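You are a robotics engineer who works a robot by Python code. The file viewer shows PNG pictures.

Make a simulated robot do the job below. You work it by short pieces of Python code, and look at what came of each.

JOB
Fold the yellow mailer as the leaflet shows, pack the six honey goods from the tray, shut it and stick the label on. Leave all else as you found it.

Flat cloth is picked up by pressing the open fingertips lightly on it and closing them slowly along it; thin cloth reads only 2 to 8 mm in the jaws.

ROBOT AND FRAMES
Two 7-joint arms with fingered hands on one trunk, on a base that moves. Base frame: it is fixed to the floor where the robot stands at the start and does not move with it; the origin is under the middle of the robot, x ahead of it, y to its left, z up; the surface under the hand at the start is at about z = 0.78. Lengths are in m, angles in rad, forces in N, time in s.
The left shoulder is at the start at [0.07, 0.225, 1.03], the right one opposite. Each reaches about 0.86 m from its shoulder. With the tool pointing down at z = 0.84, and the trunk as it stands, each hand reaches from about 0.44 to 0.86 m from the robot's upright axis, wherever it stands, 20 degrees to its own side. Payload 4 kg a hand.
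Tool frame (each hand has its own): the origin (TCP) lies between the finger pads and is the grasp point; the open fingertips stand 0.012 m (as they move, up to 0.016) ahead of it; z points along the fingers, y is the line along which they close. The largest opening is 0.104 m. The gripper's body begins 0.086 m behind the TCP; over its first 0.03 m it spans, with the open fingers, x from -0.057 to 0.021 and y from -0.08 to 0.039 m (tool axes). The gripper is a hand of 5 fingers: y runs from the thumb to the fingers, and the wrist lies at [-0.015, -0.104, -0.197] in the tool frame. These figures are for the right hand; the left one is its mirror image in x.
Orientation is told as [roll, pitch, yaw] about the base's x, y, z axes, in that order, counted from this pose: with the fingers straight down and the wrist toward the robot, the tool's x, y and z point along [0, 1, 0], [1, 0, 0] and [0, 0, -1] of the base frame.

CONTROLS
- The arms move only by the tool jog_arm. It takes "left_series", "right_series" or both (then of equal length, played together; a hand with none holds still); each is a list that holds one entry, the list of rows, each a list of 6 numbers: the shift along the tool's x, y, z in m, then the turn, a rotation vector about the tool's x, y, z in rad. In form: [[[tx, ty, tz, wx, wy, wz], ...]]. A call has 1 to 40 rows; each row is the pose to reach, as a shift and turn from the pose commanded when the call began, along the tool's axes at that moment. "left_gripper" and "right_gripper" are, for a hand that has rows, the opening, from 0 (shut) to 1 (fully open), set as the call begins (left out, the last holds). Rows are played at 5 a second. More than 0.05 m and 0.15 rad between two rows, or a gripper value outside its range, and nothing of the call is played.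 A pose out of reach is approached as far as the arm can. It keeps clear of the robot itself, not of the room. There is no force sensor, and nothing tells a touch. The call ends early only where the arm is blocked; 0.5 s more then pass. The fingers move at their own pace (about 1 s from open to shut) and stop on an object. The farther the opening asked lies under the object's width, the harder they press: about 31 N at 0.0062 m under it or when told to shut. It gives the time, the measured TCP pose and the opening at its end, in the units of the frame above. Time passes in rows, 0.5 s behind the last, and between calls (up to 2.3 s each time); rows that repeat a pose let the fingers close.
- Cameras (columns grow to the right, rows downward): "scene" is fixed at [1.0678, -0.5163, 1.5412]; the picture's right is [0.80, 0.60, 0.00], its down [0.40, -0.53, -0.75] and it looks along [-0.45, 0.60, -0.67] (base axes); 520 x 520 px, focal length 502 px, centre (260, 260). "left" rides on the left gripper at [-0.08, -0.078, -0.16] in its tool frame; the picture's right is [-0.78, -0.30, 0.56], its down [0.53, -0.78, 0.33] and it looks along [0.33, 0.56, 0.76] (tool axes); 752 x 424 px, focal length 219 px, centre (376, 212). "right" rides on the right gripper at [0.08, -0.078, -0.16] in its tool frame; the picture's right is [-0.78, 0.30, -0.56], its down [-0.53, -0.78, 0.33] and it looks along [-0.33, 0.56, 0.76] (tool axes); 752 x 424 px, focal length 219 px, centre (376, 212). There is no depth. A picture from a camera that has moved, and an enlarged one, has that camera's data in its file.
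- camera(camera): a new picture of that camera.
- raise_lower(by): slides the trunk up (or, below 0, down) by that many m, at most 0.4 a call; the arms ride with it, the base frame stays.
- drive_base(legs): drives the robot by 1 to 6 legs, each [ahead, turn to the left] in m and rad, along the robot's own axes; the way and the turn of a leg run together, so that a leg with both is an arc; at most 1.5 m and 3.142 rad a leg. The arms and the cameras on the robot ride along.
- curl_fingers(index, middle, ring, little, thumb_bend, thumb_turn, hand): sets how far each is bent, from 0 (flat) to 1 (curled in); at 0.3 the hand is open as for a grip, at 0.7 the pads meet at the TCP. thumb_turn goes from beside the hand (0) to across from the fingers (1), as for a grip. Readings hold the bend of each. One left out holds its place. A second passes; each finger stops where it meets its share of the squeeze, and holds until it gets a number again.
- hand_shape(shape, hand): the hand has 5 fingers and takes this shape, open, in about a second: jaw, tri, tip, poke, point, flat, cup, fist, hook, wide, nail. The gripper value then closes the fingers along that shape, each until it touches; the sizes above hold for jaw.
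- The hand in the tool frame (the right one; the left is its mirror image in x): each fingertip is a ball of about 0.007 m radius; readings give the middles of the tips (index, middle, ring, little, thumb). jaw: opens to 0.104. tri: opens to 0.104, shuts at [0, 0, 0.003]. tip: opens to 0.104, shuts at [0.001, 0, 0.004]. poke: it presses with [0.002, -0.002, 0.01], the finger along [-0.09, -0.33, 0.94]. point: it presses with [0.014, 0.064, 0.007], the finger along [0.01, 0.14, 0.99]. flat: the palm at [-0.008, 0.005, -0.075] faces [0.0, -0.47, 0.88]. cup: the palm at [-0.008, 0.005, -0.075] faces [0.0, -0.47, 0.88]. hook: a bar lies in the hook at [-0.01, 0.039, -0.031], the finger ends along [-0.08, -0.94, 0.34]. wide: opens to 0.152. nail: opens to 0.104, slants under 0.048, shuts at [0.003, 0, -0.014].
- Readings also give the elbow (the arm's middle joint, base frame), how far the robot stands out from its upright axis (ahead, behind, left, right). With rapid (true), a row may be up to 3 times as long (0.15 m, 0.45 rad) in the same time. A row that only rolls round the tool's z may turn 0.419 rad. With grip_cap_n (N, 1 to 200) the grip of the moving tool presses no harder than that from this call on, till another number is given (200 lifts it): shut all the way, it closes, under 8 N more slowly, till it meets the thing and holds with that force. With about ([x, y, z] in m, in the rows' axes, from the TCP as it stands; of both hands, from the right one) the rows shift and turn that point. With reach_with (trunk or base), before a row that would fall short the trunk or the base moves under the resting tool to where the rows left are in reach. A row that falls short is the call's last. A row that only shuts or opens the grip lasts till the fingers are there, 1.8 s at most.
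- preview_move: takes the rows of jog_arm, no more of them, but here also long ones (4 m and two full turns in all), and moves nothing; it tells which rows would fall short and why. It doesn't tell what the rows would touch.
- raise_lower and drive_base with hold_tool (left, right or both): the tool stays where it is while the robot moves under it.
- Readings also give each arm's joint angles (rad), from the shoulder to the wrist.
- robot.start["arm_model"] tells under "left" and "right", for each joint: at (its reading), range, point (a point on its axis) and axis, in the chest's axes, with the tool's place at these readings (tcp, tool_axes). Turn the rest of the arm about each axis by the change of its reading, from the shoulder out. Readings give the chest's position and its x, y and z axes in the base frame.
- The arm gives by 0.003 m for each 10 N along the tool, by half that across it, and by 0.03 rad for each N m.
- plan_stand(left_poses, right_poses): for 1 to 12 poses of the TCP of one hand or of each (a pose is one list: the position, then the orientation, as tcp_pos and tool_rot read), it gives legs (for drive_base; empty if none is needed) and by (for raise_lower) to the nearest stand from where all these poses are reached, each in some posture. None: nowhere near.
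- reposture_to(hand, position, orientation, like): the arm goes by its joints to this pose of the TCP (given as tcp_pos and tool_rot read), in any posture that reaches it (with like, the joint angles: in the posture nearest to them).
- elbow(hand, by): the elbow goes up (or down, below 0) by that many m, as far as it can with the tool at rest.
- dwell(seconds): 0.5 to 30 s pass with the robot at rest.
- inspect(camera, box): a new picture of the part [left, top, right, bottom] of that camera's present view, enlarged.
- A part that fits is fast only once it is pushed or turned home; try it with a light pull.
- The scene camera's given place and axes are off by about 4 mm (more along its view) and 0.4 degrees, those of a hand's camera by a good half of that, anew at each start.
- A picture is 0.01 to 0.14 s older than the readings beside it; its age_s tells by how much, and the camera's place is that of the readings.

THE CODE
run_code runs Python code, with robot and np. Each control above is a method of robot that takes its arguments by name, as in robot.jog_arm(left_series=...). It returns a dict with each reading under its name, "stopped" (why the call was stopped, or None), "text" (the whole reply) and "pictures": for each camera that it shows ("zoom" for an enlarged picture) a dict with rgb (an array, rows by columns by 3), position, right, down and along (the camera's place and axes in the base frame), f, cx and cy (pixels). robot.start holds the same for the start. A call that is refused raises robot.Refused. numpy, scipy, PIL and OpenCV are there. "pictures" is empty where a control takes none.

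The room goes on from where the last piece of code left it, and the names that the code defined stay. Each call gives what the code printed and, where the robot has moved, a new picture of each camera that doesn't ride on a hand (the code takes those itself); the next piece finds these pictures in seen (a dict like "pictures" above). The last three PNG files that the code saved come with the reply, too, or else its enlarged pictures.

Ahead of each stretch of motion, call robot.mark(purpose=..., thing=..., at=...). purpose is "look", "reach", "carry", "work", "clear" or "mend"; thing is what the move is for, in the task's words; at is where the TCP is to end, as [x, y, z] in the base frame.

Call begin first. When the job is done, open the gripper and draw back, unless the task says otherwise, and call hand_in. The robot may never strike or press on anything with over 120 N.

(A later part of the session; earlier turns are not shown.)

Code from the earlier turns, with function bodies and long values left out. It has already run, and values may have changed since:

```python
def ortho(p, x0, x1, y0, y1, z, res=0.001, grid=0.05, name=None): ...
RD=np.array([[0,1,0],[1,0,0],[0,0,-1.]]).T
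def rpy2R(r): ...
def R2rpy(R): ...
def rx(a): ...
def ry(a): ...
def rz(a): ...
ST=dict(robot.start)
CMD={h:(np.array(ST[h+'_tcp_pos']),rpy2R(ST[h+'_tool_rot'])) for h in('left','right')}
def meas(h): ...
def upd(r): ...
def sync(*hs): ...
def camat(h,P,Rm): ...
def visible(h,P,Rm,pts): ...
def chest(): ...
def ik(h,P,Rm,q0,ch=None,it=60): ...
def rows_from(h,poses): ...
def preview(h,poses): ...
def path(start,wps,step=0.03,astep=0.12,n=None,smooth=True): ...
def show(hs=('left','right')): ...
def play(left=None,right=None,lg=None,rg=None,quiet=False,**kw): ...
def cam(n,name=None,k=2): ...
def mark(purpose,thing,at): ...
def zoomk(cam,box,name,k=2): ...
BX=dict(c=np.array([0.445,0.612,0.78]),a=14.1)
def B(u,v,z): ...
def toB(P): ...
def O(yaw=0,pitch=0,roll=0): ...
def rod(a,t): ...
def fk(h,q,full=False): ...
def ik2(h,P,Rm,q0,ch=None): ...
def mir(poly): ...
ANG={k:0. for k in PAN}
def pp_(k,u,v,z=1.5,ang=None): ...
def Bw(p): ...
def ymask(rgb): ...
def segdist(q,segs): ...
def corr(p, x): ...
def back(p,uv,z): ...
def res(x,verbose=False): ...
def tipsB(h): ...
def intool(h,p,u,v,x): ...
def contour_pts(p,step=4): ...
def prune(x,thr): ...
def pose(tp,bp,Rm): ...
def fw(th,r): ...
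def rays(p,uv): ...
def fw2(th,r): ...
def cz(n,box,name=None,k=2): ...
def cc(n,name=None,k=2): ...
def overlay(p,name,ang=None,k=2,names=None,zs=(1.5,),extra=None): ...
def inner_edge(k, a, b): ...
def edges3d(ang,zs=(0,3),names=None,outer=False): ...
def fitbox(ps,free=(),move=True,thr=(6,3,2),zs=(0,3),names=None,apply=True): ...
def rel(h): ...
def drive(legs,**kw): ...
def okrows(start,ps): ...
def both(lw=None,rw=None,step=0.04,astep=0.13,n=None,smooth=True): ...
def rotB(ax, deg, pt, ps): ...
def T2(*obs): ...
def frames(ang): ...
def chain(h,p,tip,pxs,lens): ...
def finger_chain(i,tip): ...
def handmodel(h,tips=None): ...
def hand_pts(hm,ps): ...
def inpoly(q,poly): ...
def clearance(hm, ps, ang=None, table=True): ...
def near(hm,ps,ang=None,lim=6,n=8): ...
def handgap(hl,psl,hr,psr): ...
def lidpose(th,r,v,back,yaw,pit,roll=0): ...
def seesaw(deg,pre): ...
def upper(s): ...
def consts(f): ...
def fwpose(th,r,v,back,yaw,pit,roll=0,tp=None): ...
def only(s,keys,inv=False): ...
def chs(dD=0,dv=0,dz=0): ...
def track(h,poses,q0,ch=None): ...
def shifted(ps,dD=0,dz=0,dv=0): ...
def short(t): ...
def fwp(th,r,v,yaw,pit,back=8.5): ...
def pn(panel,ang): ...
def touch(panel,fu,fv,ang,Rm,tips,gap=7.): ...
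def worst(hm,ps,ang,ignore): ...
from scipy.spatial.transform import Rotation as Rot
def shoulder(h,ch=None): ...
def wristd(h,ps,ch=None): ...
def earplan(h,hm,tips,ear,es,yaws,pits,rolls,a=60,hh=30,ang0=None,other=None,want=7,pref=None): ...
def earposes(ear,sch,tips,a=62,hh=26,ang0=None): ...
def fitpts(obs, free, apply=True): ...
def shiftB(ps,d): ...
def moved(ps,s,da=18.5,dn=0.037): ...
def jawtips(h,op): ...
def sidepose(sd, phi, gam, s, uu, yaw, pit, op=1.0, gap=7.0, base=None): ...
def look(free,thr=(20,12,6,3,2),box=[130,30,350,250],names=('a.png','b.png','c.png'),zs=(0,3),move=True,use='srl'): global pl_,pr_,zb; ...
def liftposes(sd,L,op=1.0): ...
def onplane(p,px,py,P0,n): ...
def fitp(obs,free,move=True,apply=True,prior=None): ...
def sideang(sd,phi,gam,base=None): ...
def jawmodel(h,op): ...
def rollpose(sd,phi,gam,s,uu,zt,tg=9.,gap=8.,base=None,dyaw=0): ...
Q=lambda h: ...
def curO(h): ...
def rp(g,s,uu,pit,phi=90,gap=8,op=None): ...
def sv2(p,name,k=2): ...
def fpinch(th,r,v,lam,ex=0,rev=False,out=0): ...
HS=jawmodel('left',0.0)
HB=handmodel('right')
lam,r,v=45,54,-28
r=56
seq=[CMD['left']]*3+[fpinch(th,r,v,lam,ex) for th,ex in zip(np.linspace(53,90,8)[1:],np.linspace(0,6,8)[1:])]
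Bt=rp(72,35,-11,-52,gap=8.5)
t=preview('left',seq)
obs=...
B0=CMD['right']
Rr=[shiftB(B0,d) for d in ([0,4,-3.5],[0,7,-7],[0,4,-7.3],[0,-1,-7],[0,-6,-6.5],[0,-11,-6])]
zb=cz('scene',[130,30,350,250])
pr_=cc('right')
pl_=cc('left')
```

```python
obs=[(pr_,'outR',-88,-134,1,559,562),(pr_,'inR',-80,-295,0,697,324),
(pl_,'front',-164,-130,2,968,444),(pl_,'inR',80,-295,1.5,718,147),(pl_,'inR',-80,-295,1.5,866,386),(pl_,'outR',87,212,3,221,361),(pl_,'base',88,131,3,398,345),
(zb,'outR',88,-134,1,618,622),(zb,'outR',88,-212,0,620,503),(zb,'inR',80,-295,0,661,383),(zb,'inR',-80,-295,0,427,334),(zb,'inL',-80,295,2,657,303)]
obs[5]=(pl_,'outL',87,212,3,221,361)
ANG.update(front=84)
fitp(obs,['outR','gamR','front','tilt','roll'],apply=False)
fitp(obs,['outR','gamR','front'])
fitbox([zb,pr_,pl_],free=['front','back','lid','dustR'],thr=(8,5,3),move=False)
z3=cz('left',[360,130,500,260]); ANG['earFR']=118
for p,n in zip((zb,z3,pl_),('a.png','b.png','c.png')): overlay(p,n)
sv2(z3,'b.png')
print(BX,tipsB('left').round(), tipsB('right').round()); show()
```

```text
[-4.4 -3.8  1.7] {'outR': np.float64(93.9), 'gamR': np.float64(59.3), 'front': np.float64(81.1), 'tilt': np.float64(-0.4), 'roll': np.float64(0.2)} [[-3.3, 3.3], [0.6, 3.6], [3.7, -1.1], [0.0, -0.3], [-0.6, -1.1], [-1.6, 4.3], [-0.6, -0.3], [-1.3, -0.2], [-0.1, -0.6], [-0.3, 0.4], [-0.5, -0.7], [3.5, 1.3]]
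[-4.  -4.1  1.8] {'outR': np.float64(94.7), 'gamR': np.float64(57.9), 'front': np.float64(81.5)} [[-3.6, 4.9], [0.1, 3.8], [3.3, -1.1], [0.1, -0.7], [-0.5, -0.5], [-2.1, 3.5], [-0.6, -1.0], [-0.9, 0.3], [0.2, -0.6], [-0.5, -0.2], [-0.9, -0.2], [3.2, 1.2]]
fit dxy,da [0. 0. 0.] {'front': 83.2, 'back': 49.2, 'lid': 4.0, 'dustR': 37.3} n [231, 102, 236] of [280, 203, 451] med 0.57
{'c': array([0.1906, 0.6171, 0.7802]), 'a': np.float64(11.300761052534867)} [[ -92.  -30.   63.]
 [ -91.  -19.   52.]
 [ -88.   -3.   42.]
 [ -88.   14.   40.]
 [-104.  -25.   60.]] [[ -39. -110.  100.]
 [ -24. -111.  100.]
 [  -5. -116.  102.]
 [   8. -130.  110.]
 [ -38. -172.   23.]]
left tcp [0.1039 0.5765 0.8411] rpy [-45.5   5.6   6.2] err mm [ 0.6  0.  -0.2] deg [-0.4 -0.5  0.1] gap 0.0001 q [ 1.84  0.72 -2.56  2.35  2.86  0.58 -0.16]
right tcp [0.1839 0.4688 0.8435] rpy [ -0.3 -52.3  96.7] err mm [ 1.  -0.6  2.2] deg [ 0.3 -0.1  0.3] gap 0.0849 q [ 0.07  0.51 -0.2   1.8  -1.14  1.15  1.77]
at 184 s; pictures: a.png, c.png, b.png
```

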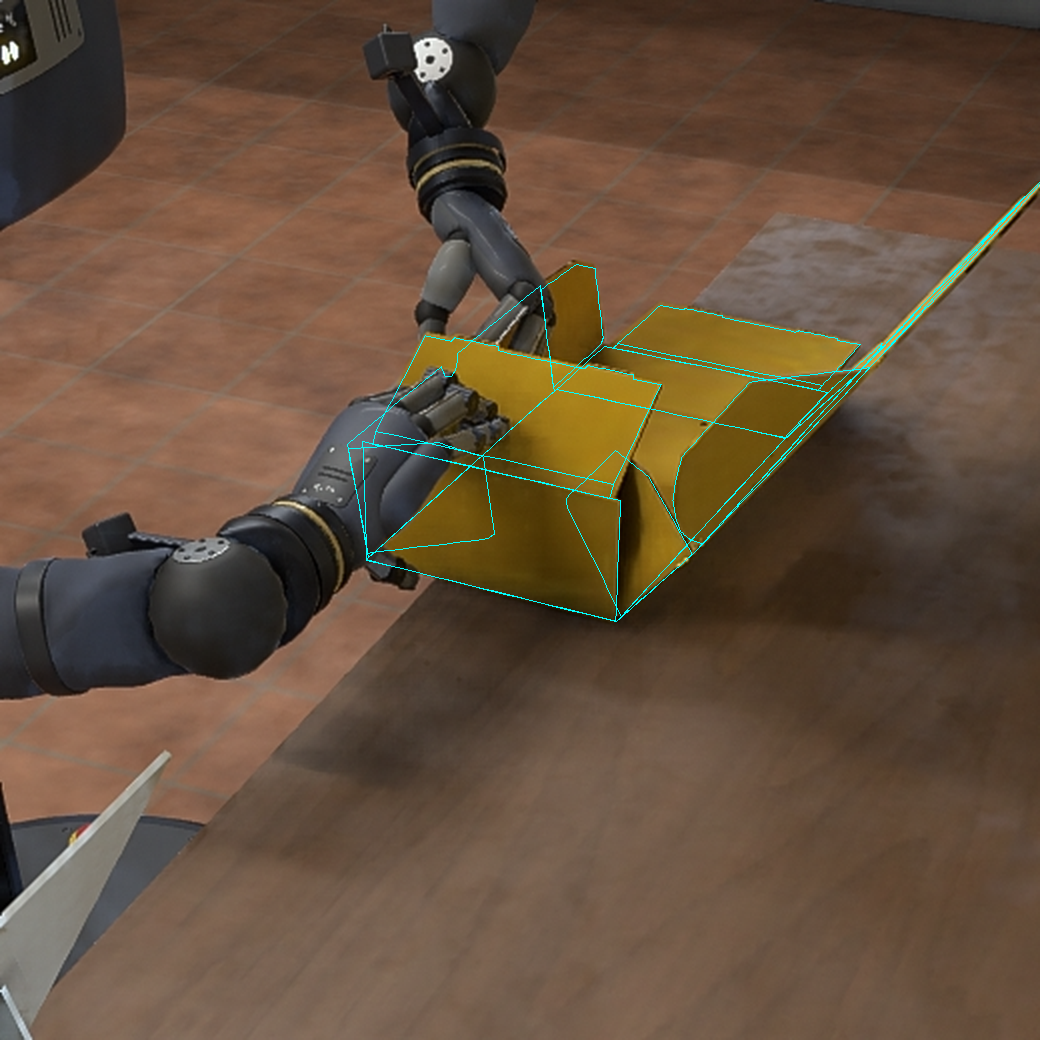

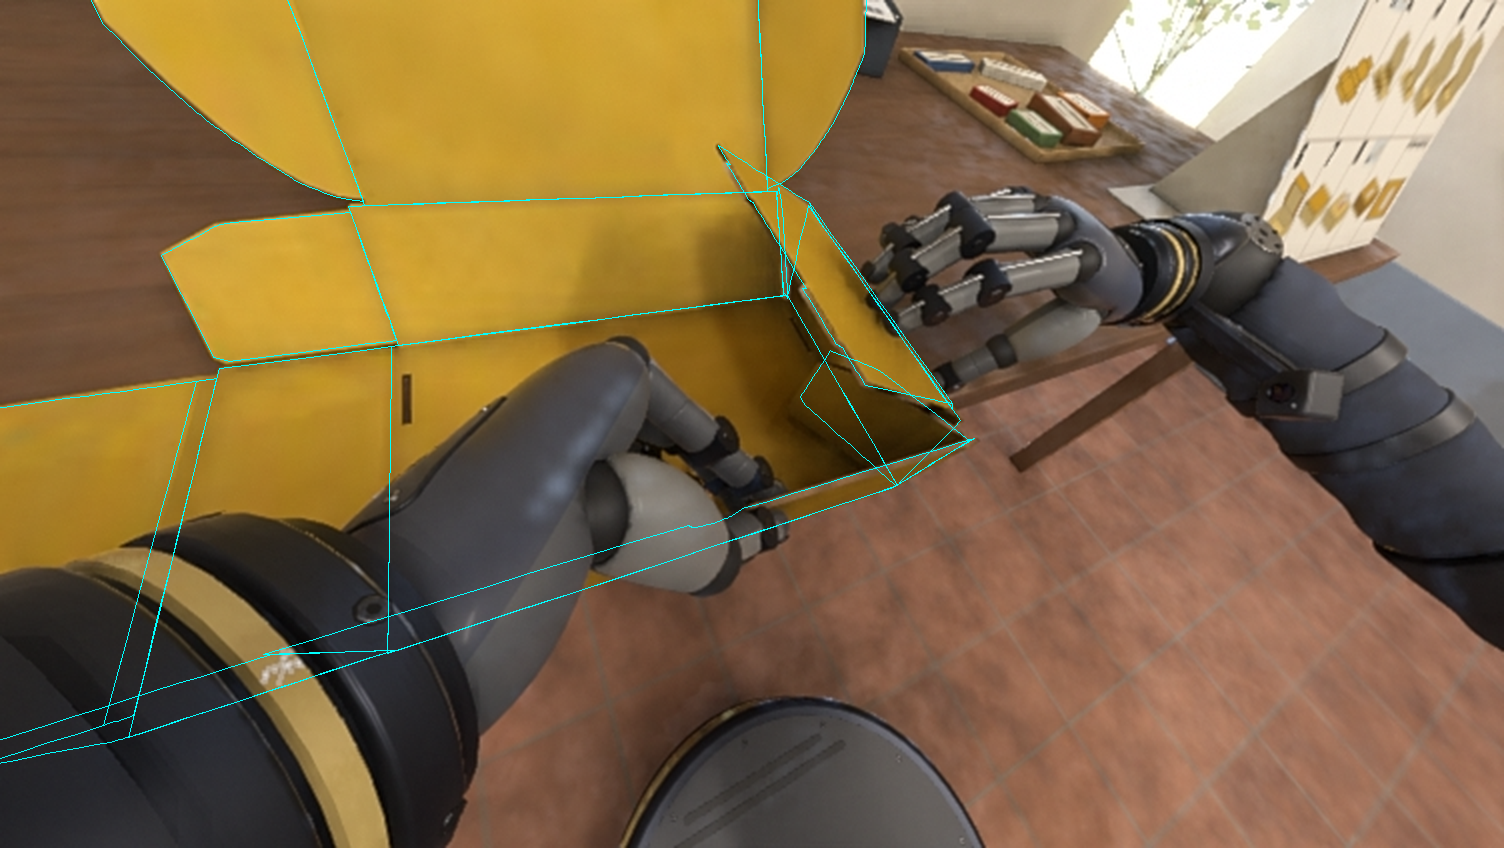

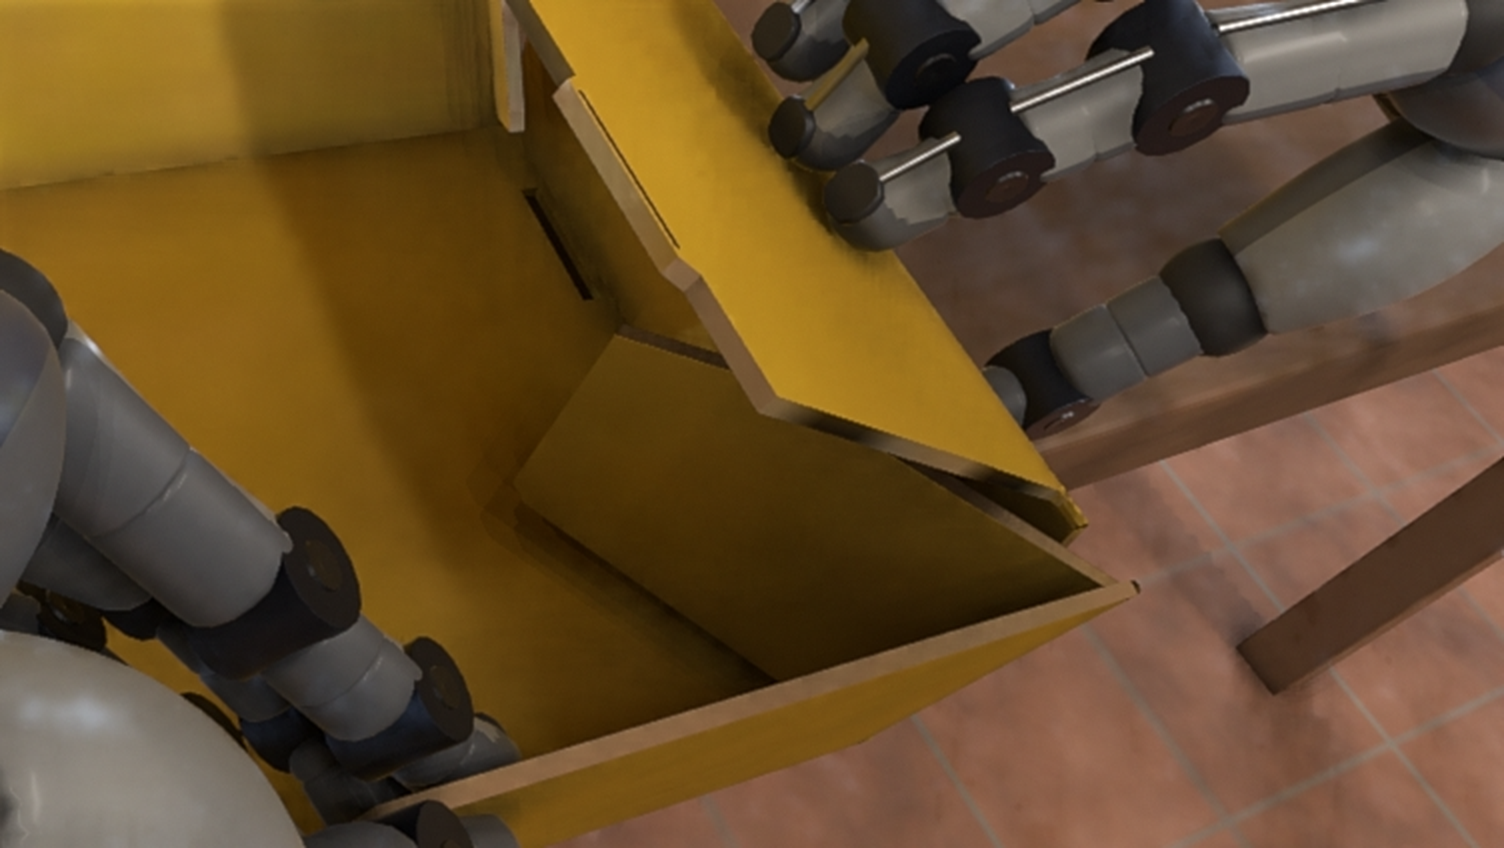

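```python
B0=CMD['right']; A0=CMD['left']
Rr=[shiftB(B0,d) for d in ([0,1,-4.5],[0,-3,-5],[0,-7,-5],[0,-10,-5])]
Lr=[A0]*3+[rotB([0,1,0],a,[-88,0,15],A0) for a in (3,6,9)]
print(near(HS,Lr[-1],dict(ANG,front=90),lim=6),short(preview('left',Lr)))
mark('work','yellow mailer front wall',Lr[-1][0])
play(left=Lr,right=Rr)
ANG.update(sideang('R',89,72)); ANG.update(earFR=92,front=89)
zb=cz('scene',[130,30,350,250]); pr_=cc('right'); pl_=cc('left')
fitbox([zb,pr_,pl_],free=['front','back','lid','outR','stripR'],thr=(12,8,5,3))
z3=cz('left',[360,130,500,260])
for p,n in zip((zb,z3,pl_),('a.png','b.png','c.png')): overlay(p,n)
sv2(z3,'b.png')
print(BX,tipsB('left').round(),tipsB('right').round())
```

```text
ringD-front:-3i middleD-front:-3i thumbD-front:-2o indexD-front:-0i littleD-front:0i thumbP-front:4o left hand would fall short: row 5, 6 (row 5: joint 3, 5 at its end (1 is at the shoulder); short by 0.003 m and 0.052 rad; another posture of the arm reaches the last pose; with reach_with the robot looks for a place from which the rows are in reach)
left tcp [0.1059 0.5776 0.8403] rpy [-46.7   8.5   5.3] err mm [-4.5 -0.3 -1.3] deg [-0.2 -6.5 -0.5] gap 0.0001 q [ 1.85  0.73 -2.55  2.32  2.87  0.49 -0.13]
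right tcp [0.1837 0.4594 0.8387] rpy [ -0.5 -52.6  96.4] err mm [-1.2 -0.2  2.4] deg [ 0.6 -0.2 -0.1] gap 0.0842 q [ 0.06  0.52 -0.18  1.79 -1.12  1.17  1.74]
fit dxy,da [-3.27  1.66  0.17] {'front': 92.2, 'back': 50.8, 'lid': 3.1, 'outR': 92.8, 'stripR': 51.4} n [210, 65, 228] of [260, 194, 448] med 0.41
{'c': array([0.1874, 0.6187, 0.7802]), 'a': np.float64(11.474009269664489)} [[-88. -31.  61.]
 [-86. -20.  51.]
 [-85.  -5.  41.]
 [-86.  13.  39.]
 [-99. -26.  60.]] [[ -38. -121.   95.]
 [ -20. -125.   95.]
 [  -5. -128.   98.]
 [   9. -142.  105.]
 [ -37. -183.   18.]]
at 185 s; pictures: scene, a.png, c.png, b.png
```

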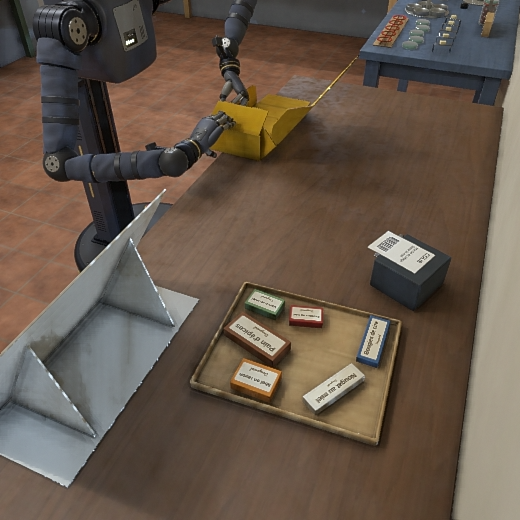

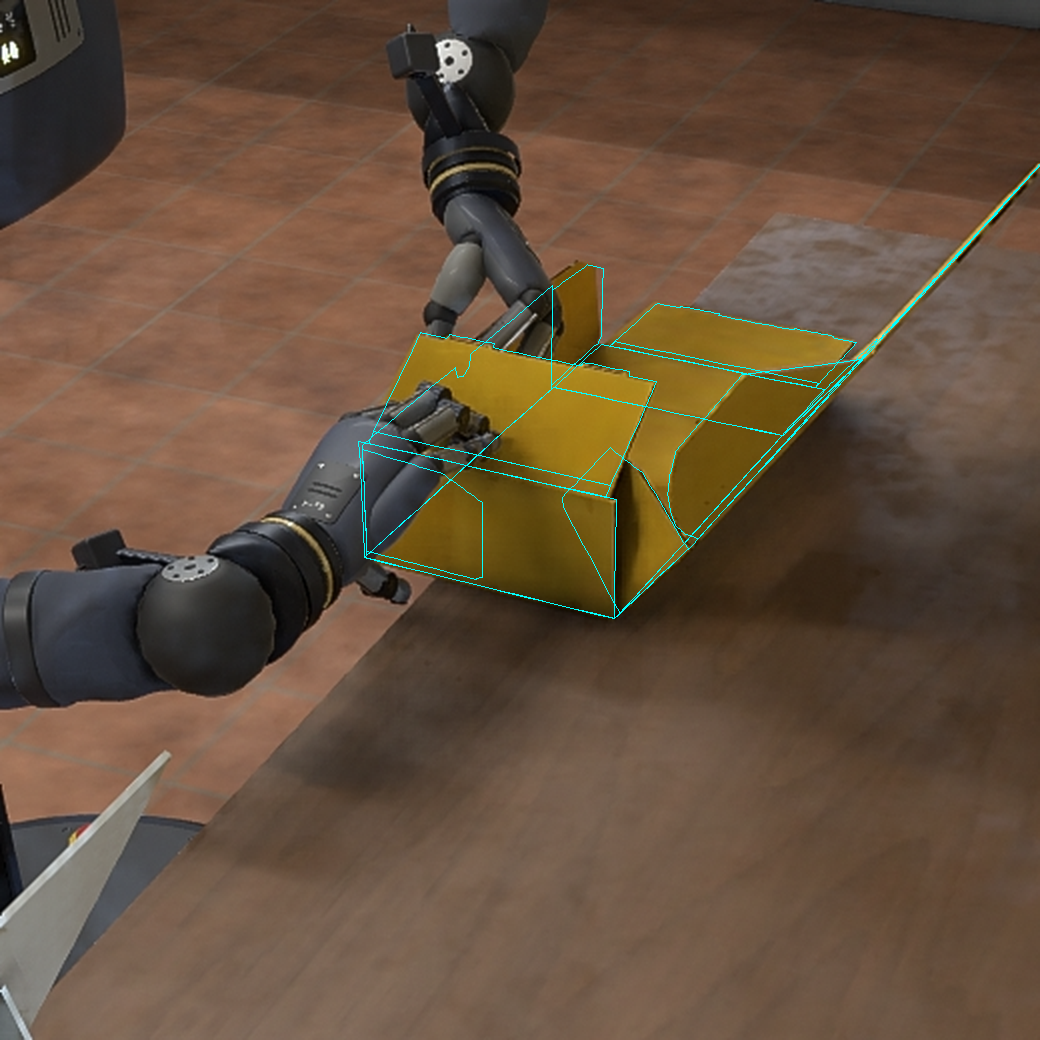

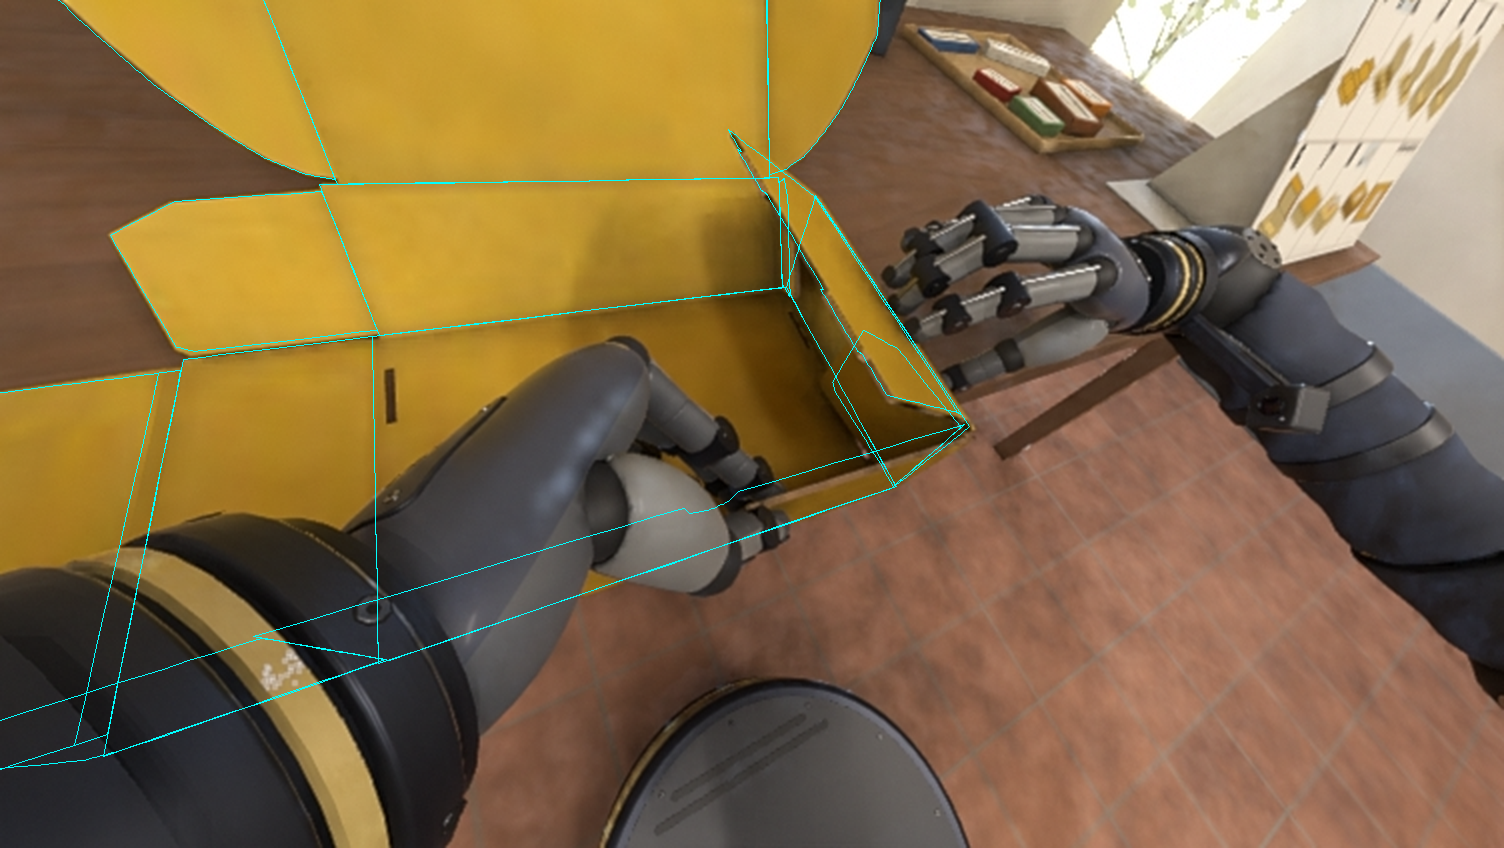

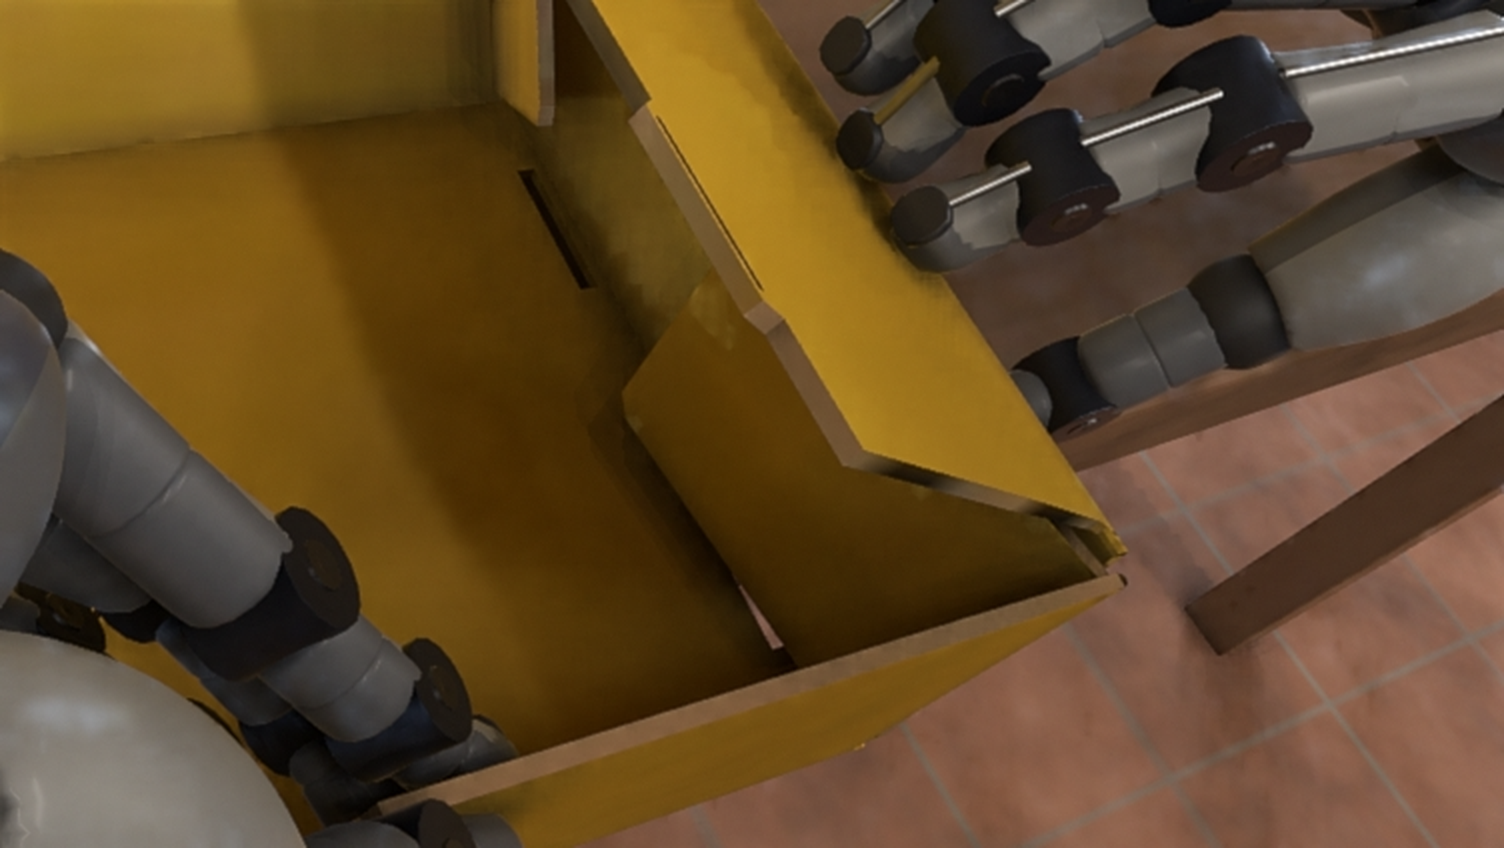

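```python
sync('left')
obs=[(pl_,'front',-164,-130,2,972,428),(pl_,'inR',80,-295,1.5,731,132),(pl_,'inR',-80,-295,1.5,888,398),(pl_,'base',88,131,3,377,335),
(z3,'outR',-87,-212,1.5,1120,549),(z3,'inR',-80,-295,1.5,855,461),(z3,'front',-164,-131,1.5,1120,580),
(zb,'outR',88,-134,1,614,619),(zb,'outR',88,-212,0,613,501),(zb,'inR',80,-295,0,655,381),(zb,'inR',-80,-295,0,420,333),(zb,'inL',-80,295,2,656,303)]
ANG.update(front=86)
fitp(obs,['outR','gamR','front'])
print(BX,{k:round(float(v),1) for k,v in ANG.items()})
P,Rm=CMD['right']; print('cmd tips',toB(P+jawtips('right',0.8)@Rm.T/1000).round(1))
print('meas tips',tipsB('right').round(1),ST['right_bend'],np.array(ST['right_fingertips'])*1000)
print('hinge',pp_('outR',-25,-212.2,1.5))
z4=cz('left',[425,120,485,180],'a.png',k=1); z5=cz('right',[340,165,460,255],'b.png',k=1); z6=cz('scene',[200,100,250,150],'c.png',k=1)
```

```text
[-1.2 -0.3  0.1] {'outR': np.float64(92.1), 'gamR': np.float64(60.3), 'front': np.float64(88.4)} [[-0.6, 2.9], [-0.2, 0.5], [0.4, -0.1], [0.4, 0.2], [-0.4, -0.3], [-0.9, -1.2], [-0.0, -1.6], [-0.5, 0.1], [0.8, 0.1], [-0.9, 0.2], [-0.8, -0.1], [-0.0, -0.4]]
{'c': array([0.1862, 0.6185, 0.7802]), 'a': np.float64(11.532963012179636)} {'base': 0.0, 'front': 88.4, 'back': 50.8, 'lid': 3.1, 'tuck': 0.0, 'earFR': 92.0, 'earBR': 115.0, 'outR': 92.1, 'stripR': 33.2, 'inR': 27.1, 'dustR': 37.3, 'earFL': 0.0, 'earBL': 0.0, 'outL': 0.0, 'stripL': 0.0, 'inL': 0.0, 'dustL': 0.0, 'tilt': 0.0, 'roll': 0.0}
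cmd tips [[ -36.  -122.7   92.6]
 [ -19.  -123.6   92. ]
 [  -2.3 -127.7   95.2]
 [  11.2 -144.1  104.5]
 [ -35.8 -184.3   15.8]]
meas tips [[ -36.9 -121.4   95.4]
 [ -19.2 -124.8   95.4]
 [  -3.6 -127.9   97.8]
 [   9.7 -142.2  105.4]
 [ -36.3 -182.6   18. ]] [0.38, 0.38, 0.38, 0.39, 0.37, 0.98] [[  5.7  49.7   4.2]
 [-12.2  48.6   2.9]
 [-28.1  49.5   0.2]
 [-42.7  47.6 -14.7]
 [ -0.3 -48.8   2.9]]
hinge [ -25.     -131.3109   79.4133]
at 185 s; pictures: a.png, b.png, c.png
```

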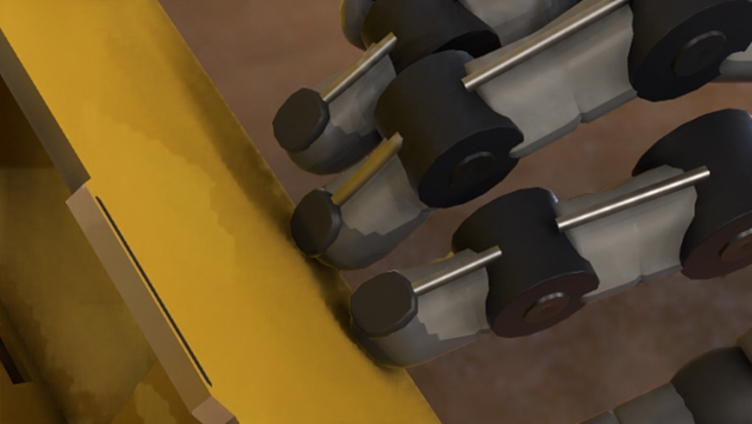

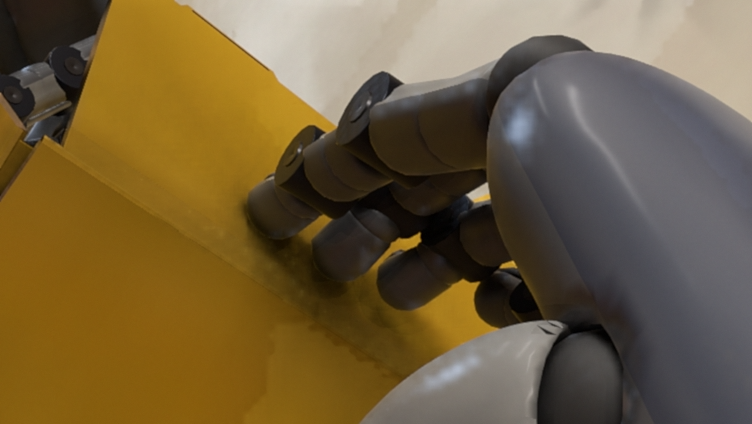

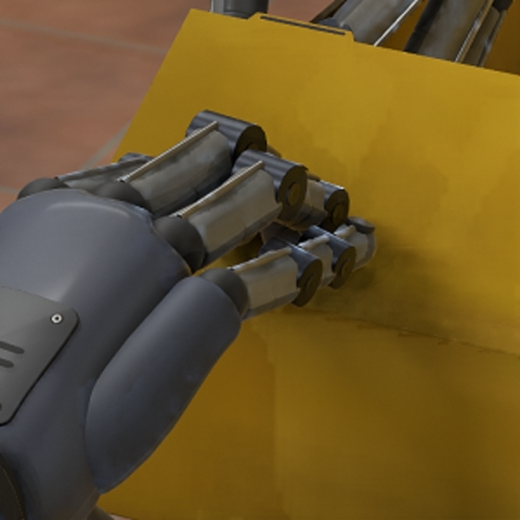

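```python
B0=CMD['right']; c=np.array([-36,-122.7,92.6])
Rr=[shiftB(rotB([-1,0,0],25*f,c,B0),[0,5*f,-2*f]) for f in (0.25,0.5,0.75,1)]
print(toB(Rr[-1][0]+jawtips('right',0.8)@Rr[-1][1].T/1000).round(1), near(HB,Rr[-1],dict(sideang('R',91,75),back=90,earBR=90),lim=15))
t=preview('right',Rr); print(short(t))
if t.startswith('every row'):
    mark('work','yellow mailer right inner wall',Rr[-1][0])
    play(right=Rr)
    ANG.update(sideang('R',91,74))
    zb=cz('scene',[130,30,350,250]); pr_=cc('right'); pl_=cc('left')
    z3=cz('left',[360,80,520,240])
    for p,n in zip((zb,z3,pr_),('a.png','b.png','c.png')): overlay(p,n)
    print(tipsB('right').round())
```

```text
[[ -36.  -117.7   90.6]
 [ -19.  -118.7   90.4]
 [  -2.3 -121.1   95.1]
 [  11.2 -132.1  110.4]
 [ -35.8 -205.9   47. ]] indexD-inR:-3o middleD-inR:-2o middleD-stripR:3o ringD-inR:3o indexD-stripR:4o ringD-stripR:5o middleD-outR:10i ringD-outR:11i
every row is in reach
right tcp [0.1869 0.4526 0.8563] rpy [ -3. -28.  98.] err mm [0.6 0.2 4.7] deg [ 1.  -0.2 -0. ] gap 0.0829 q [ 0.25  0.71 -0.34  2.02 -1.49  1.13  2.21]
[[ -35. -119.   95.]
 [ -19. -120.   95.]
 [  -2. -121.  100.]
 [  11. -131.  113.]
 [ -35. -204.   51.]]
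at 187 s; pictures: scene, a.png, b.png, c.png
```

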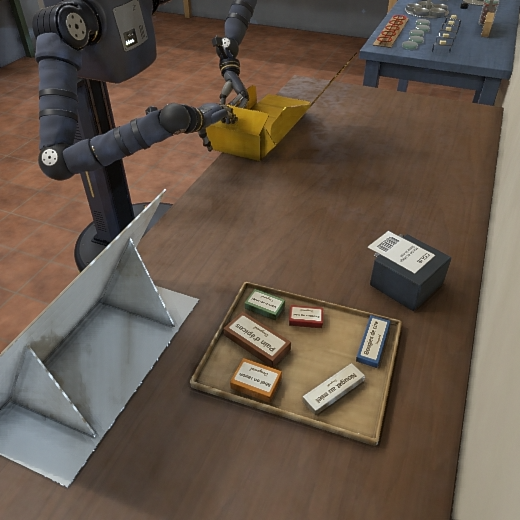

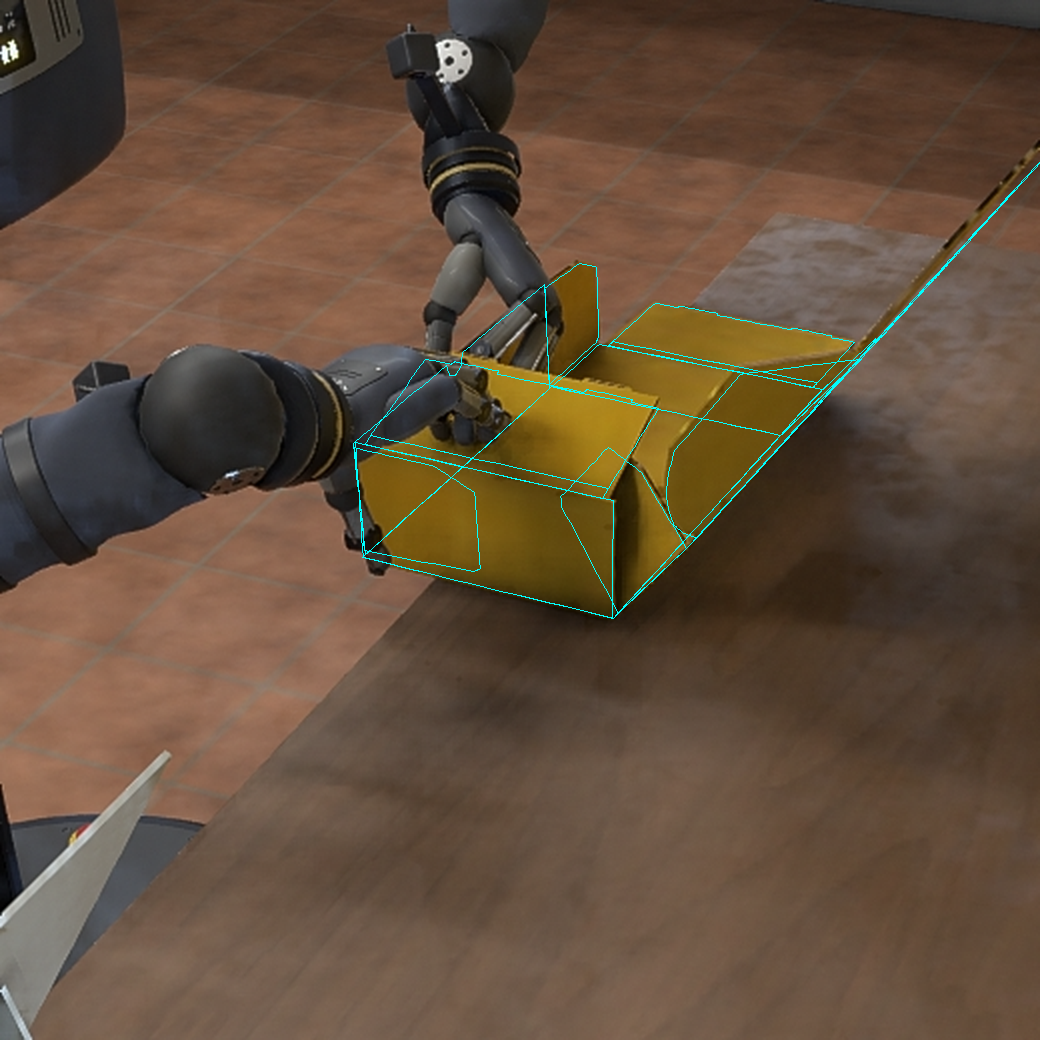

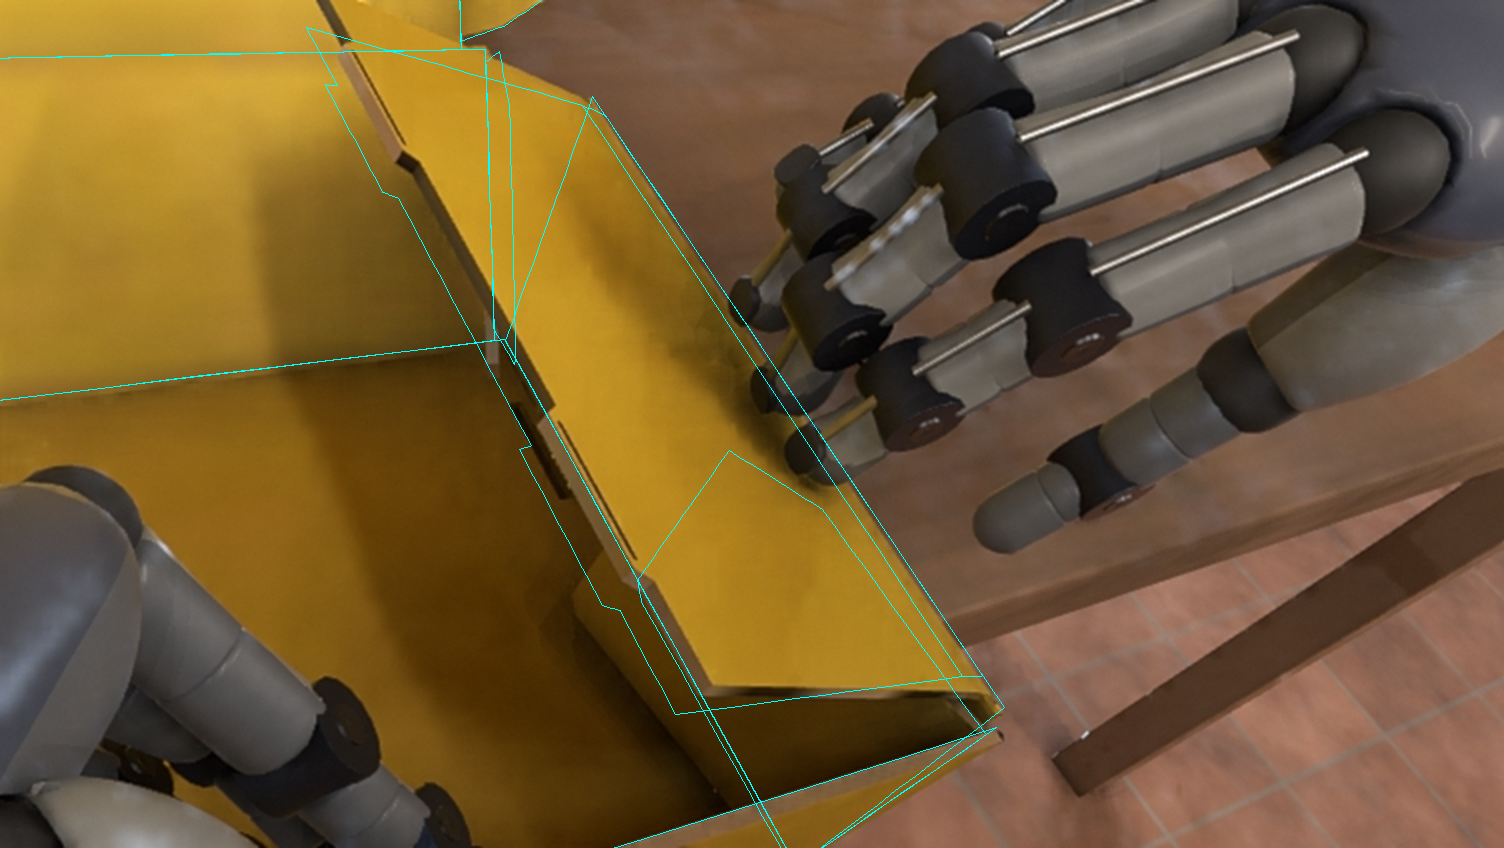

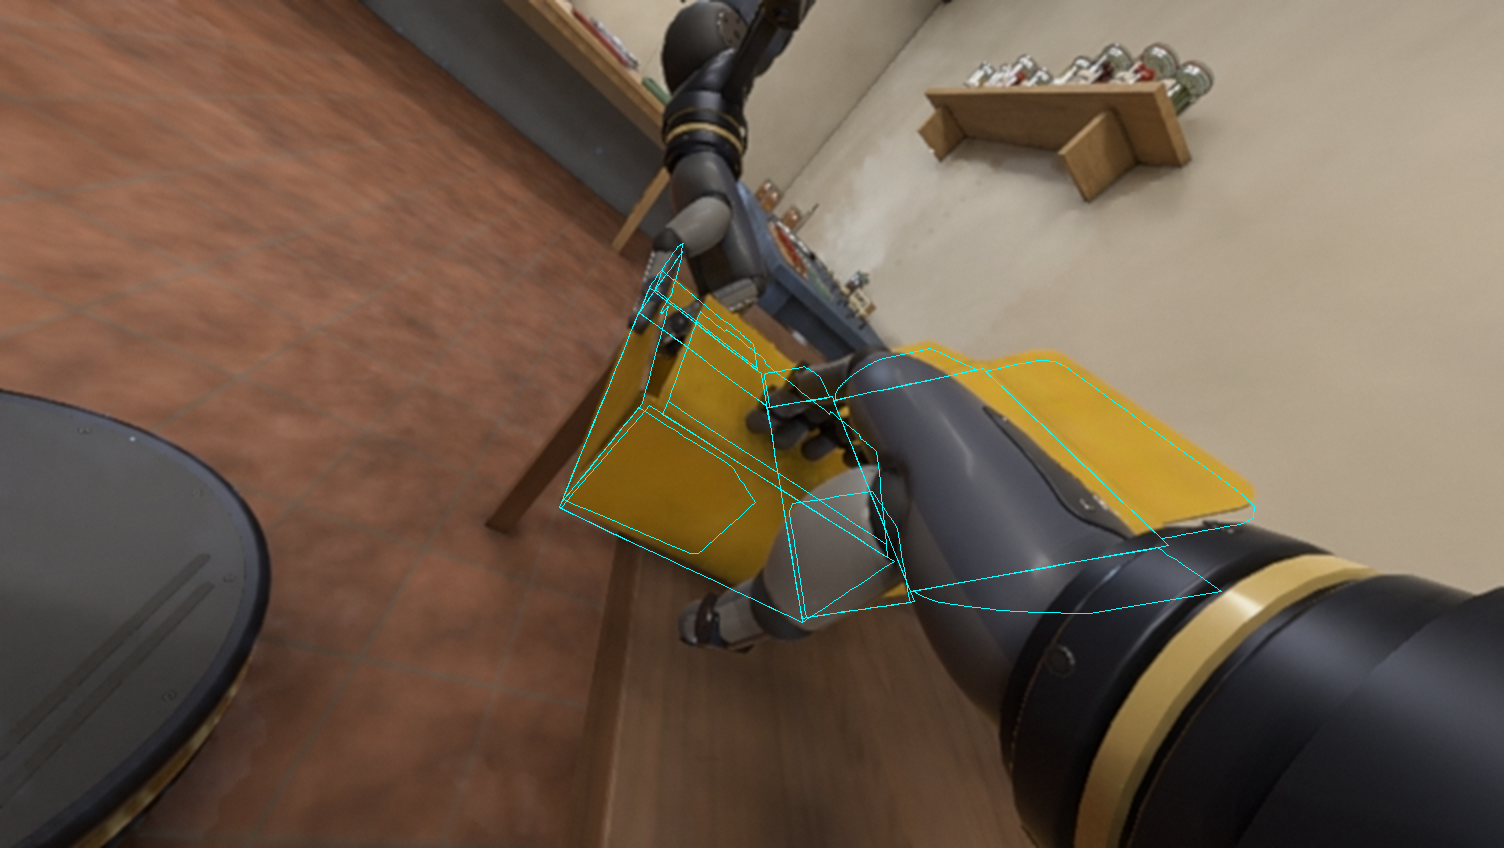

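```python
ANG.update(sideang('R',91,68))
fitbox([zb,pr_,pl_],free=['back','lid','dustR','stripR'],thr=(10,6,3),move=False)
opA=0.8; HA=jawmodel('left',opA); tA=jawtips('left',opA)
def hookpose(th,v=-60,du=9,dz=-18,yaw=-15,pit=-5,lid=3):
    an=dict(ANG,back=th,lid=lid); E=np.array(pp_('tuck',404.4,v,0,an))
    return pose(tA[0],E+[du,0,dz],O(yaw,pit)),an
th0=ANG['back']
A0=CMD['left']
W=[shiftB(A0,[8,30,50]),pose([0,0,0],[20,10,205],O(-10,-5,-28)),pose([0,0,0],[150,-30,290],O(-15,-10,-8)),hookpose(th0,du=24,dz=24,pit=-10)[0],hookpose(th0,du=16,dz=-20,pit=-10)[0]]
seq1=[A0]+path(A0,W,step=0.04)
seq2=[hookpose(th,pit=np.interp(th,[th0,91],[-10,-5]))[0] for th in np.linspace(th0,90,9)[1:]]
HB=handmodel('right')
for ps in seq1: print(toB(ps[0]).round(),near(HA,ps,dict(ANG,front=78),lim=12,n=4),handgap(HA,ps,HB,CMD['right'])[0],round(wristd('left',ps)))
for th,ps in zip(np.linspace(th0,90,9)[1:],seq2): print(round(th),toB(ps[0]).round(),near(HA,ps,dict(ANG,back=th,lid=3),lim=12,n=4),near(HB,meas('right'),dict(ANG,back=th,lid=3),lim=25,n=30).count('dust'),round(wristd('left',ps)))
print(okrows(A0,seq1+seq2),len(seq1+seq2),short(preview('left',seq1+seq2)))
```

```text
fit dxy,da [0. 0. 0.] {'back': 50.4, 'lid': 6.7, 'dustR': 46.5, 'stripR': 62.2} n [153, 123, 228] of [203, 216, 458] med 0.67
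[-87. -24.  60.]  76 293
[-81.  -1.  94.]  92 282
[-73.  10. 125.]  104 273
[-48.  15. 154.]  116 281
[-13.  14. 181.]  132 303
[ 21.  10. 206.]  144 327
[ 51.   1. 232.]  152 356
[ 82.  -9. 260.]  165 388
[115. -21. 281.]  181 423
[149. -30. 290.]  194 457
[195. -36. 288.]  213 501
[242. -40. 280.]  238 545
[260. -42. 268.]  246 560
[252. -42. 227.]  223 547
55 [222. -42. 245.] indexM-tuck:-1o indexD-tuck:-1o littleD-tuck:10o middleM-tuck:11o 0 523
60 [199. -42. 259.] indexM-tuck:-0o indexD-tuck:-0o littleD-tuck:11o middleM-tuck:11o 0 505
65 [174. -42. 271.] indexM-tuck:-0o indexD-tuck:-0o littleD-tuck:11o middleM-tuck:11o 0 486
70 [148. -42. 281.] indexM-tuck:-0o indexD-tuck:-0o littleD-tuck:11o middleD-tuck:11o 0 467
75 [122. -42. 289.] indexM-tuck:0o indexD-tuck:0o middleD-tuck:10o littleD-tuck:11o 0 447
80 [ 95. -42. 295.] indexM-tuck:0o indexD-tuck:0o middleD-tuck:9o littleD-tuck:12o 0 426
85 [ 68. -42. 298.] indexM-tuck:1o indexD-tuck:1o middleD-tuck:7o littleD-tuck:12o 0 405
90 [ 40. -42. 298.] indexM-tuck:1o indexD-tuck:1o middleD-tuck:5o ringD-tuck:11o 3 384
True 22 left hand would fall short: row 2, 3, 4, 5, 6, 7, 8, 9, 10, 11, 12, 13, 14, 15, 16, 17, 18, 19, 20, 21, 22 (row 2: joint 3, 5 at its end (1 is at the shoulder); short by 0.032 m and 0.017 rad; another posture of the arm reaches the last pose; with reach_with the robot looks for a place from which th
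at 187 s; pictures: scene
```

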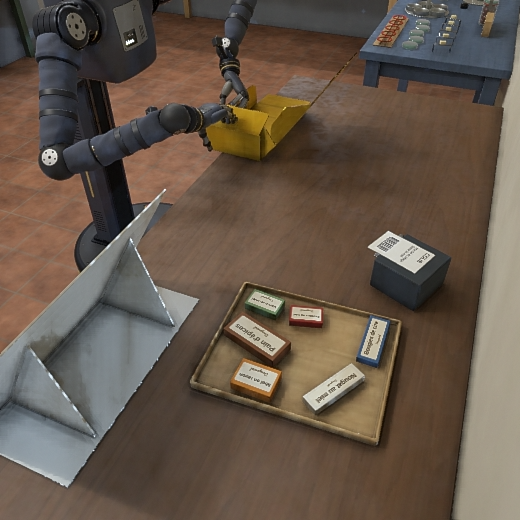

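```python
q0=Q('left'); cp,cR=chest()
def fkw(h,q):
    p,r_=fk(h,q); return cp+cR@p,cR@r_
def ypr(Rm):
    M=rz(BX['a']).T@Rm@RD.T; return Rot.from_matrix(M).as_euler('ZYX',degrees=True).round()
print(q0,toB(np.array(ST['left_elbow'])).round(),ypr(A0[1]))
for d6 in (0,-0.3,-0.6,-0.9):
    q=q0.copy(); q[5]+=d6; p,R_=fkw('left',q); print(d6,toB(p).round(),ypr(R_))
for name,W in {'a':[pose([0,0,0],[-85,-15,112],O(-15,8,-30)),pose([0,0,0],[-20,10,190],O(-25,5,-15)),pose([0,0,0],[150,-30,290],O(-15,-10,0))],
               'b':[pose([0,0,0],[-85,-15,112],O(-6,8,-25)),pose([0,0,0],[-20,10,190],O(-25,0,0)),pose([0,0,0],[150,-30,290],O(-15,-10,0))],
               'c':[pose([0,0,0],[-85,-15,112],O(-25,8,-45)),pose([0,0,0],[-20,10,190],O(-40,0,-20)),pose([0,0,0],[150,-30,290],O(-15,-10,0))],
               'd':[pose([0,0,0],[-85,-15,112],O(-6,-10,-45)),pose([0,0,0],[20,10,190],O(-10,-15,-20)),pose([0,0,0],[150,-30,290],O(-15,-10,0))],
               'e':[pose([0,0,0],[-85,-35,112],O(-6,20,-40)),pose([0,0,0],[20,-10,190],O(-20,15,-15)),pose([0,0,0],[150,-30,290],O(-15,-10,0))]}.items():
    s=path(A0,W,step=0.04); print(name,len(s),[round(wristd('left',p)) for p in s],short(preview('left',s)))
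```

```text
[ 1.852  0.726 -2.546  2.318  2.871  0.489 -0.127] [-164.  368.  404.] [ -6.   8. -47.]
0 [-85. -23.  62.] [ -6.   8. -47.]
-0.3 [-151.  -37.   62.] [-20.  19. -52.]
-0.6 [-216.  -36.   76.] [-36.  27. -60.]
-0.9 [-276.  -20.  101.] [-55.  33. -71.]
a 11 [287, 282, 279, 287, 312, 338, 354, 374, 398, 427, 458] left hand would fall short: row 1, 2, 3, 4, 5, 6, 7, 8, 9, 10, 11 (row 1: joint 3, 5 at its end (1 is at the shoulder); short by 0.014 m and 0.105 rad; another posture of the arm reaches the last pose; with reach_with the robot looks for a place from which the rows are in reach)
b 14 [279, 270, 264, 261, 265, 273, 285, 299, 313, 331, 355, 385, 420, 458] left hand would fall short: row 1, 2, 3, 4, 5, 6, 7, 8, 9, 10, 11, 12, 13, 14 (row 1: joint 3, 5 at its end (1 is at the shoulder); short by 0.015 m and 0.105 rad; another posture of the arm reaches the last pose; with reach_with the robot looks for a place from which the rows are in reach)
c 13 [300, 309, 320, 318, 324, 334, 348, 356, 361, 374, 395, 424, 458] every row is in reach
d 11 [276, 260, 245, 241, 256, 281, 307, 339, 376, 415, 458] left hand would fall short: row 4, 5, 6, 7, 8, 9, 10, 11 (row 4: joint 3, 4, 5 at its end (1 is at the shoulder); short by 0.009 m and 0.035 rad; another posture of the arm reaches the last pose; with reach_with the robot looks for a place from which the rows are in reach)
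e 11 [288, 296, 306, 328, 356, 386, 408, 415, 426, 440, 458] left hand would fall short: row 1, 2, 3, 4, 5, 6, 7, 8, 9, 10, 11 (row 1: joint 3, 5 at its end (1 is at the shoulder); short by 0.028 m and 0.122 rad; another posture of the arm reaches the last pose; with reach_with the robot looks for a place from which the rows are in reach)
at 187 s; pictures: scene
```

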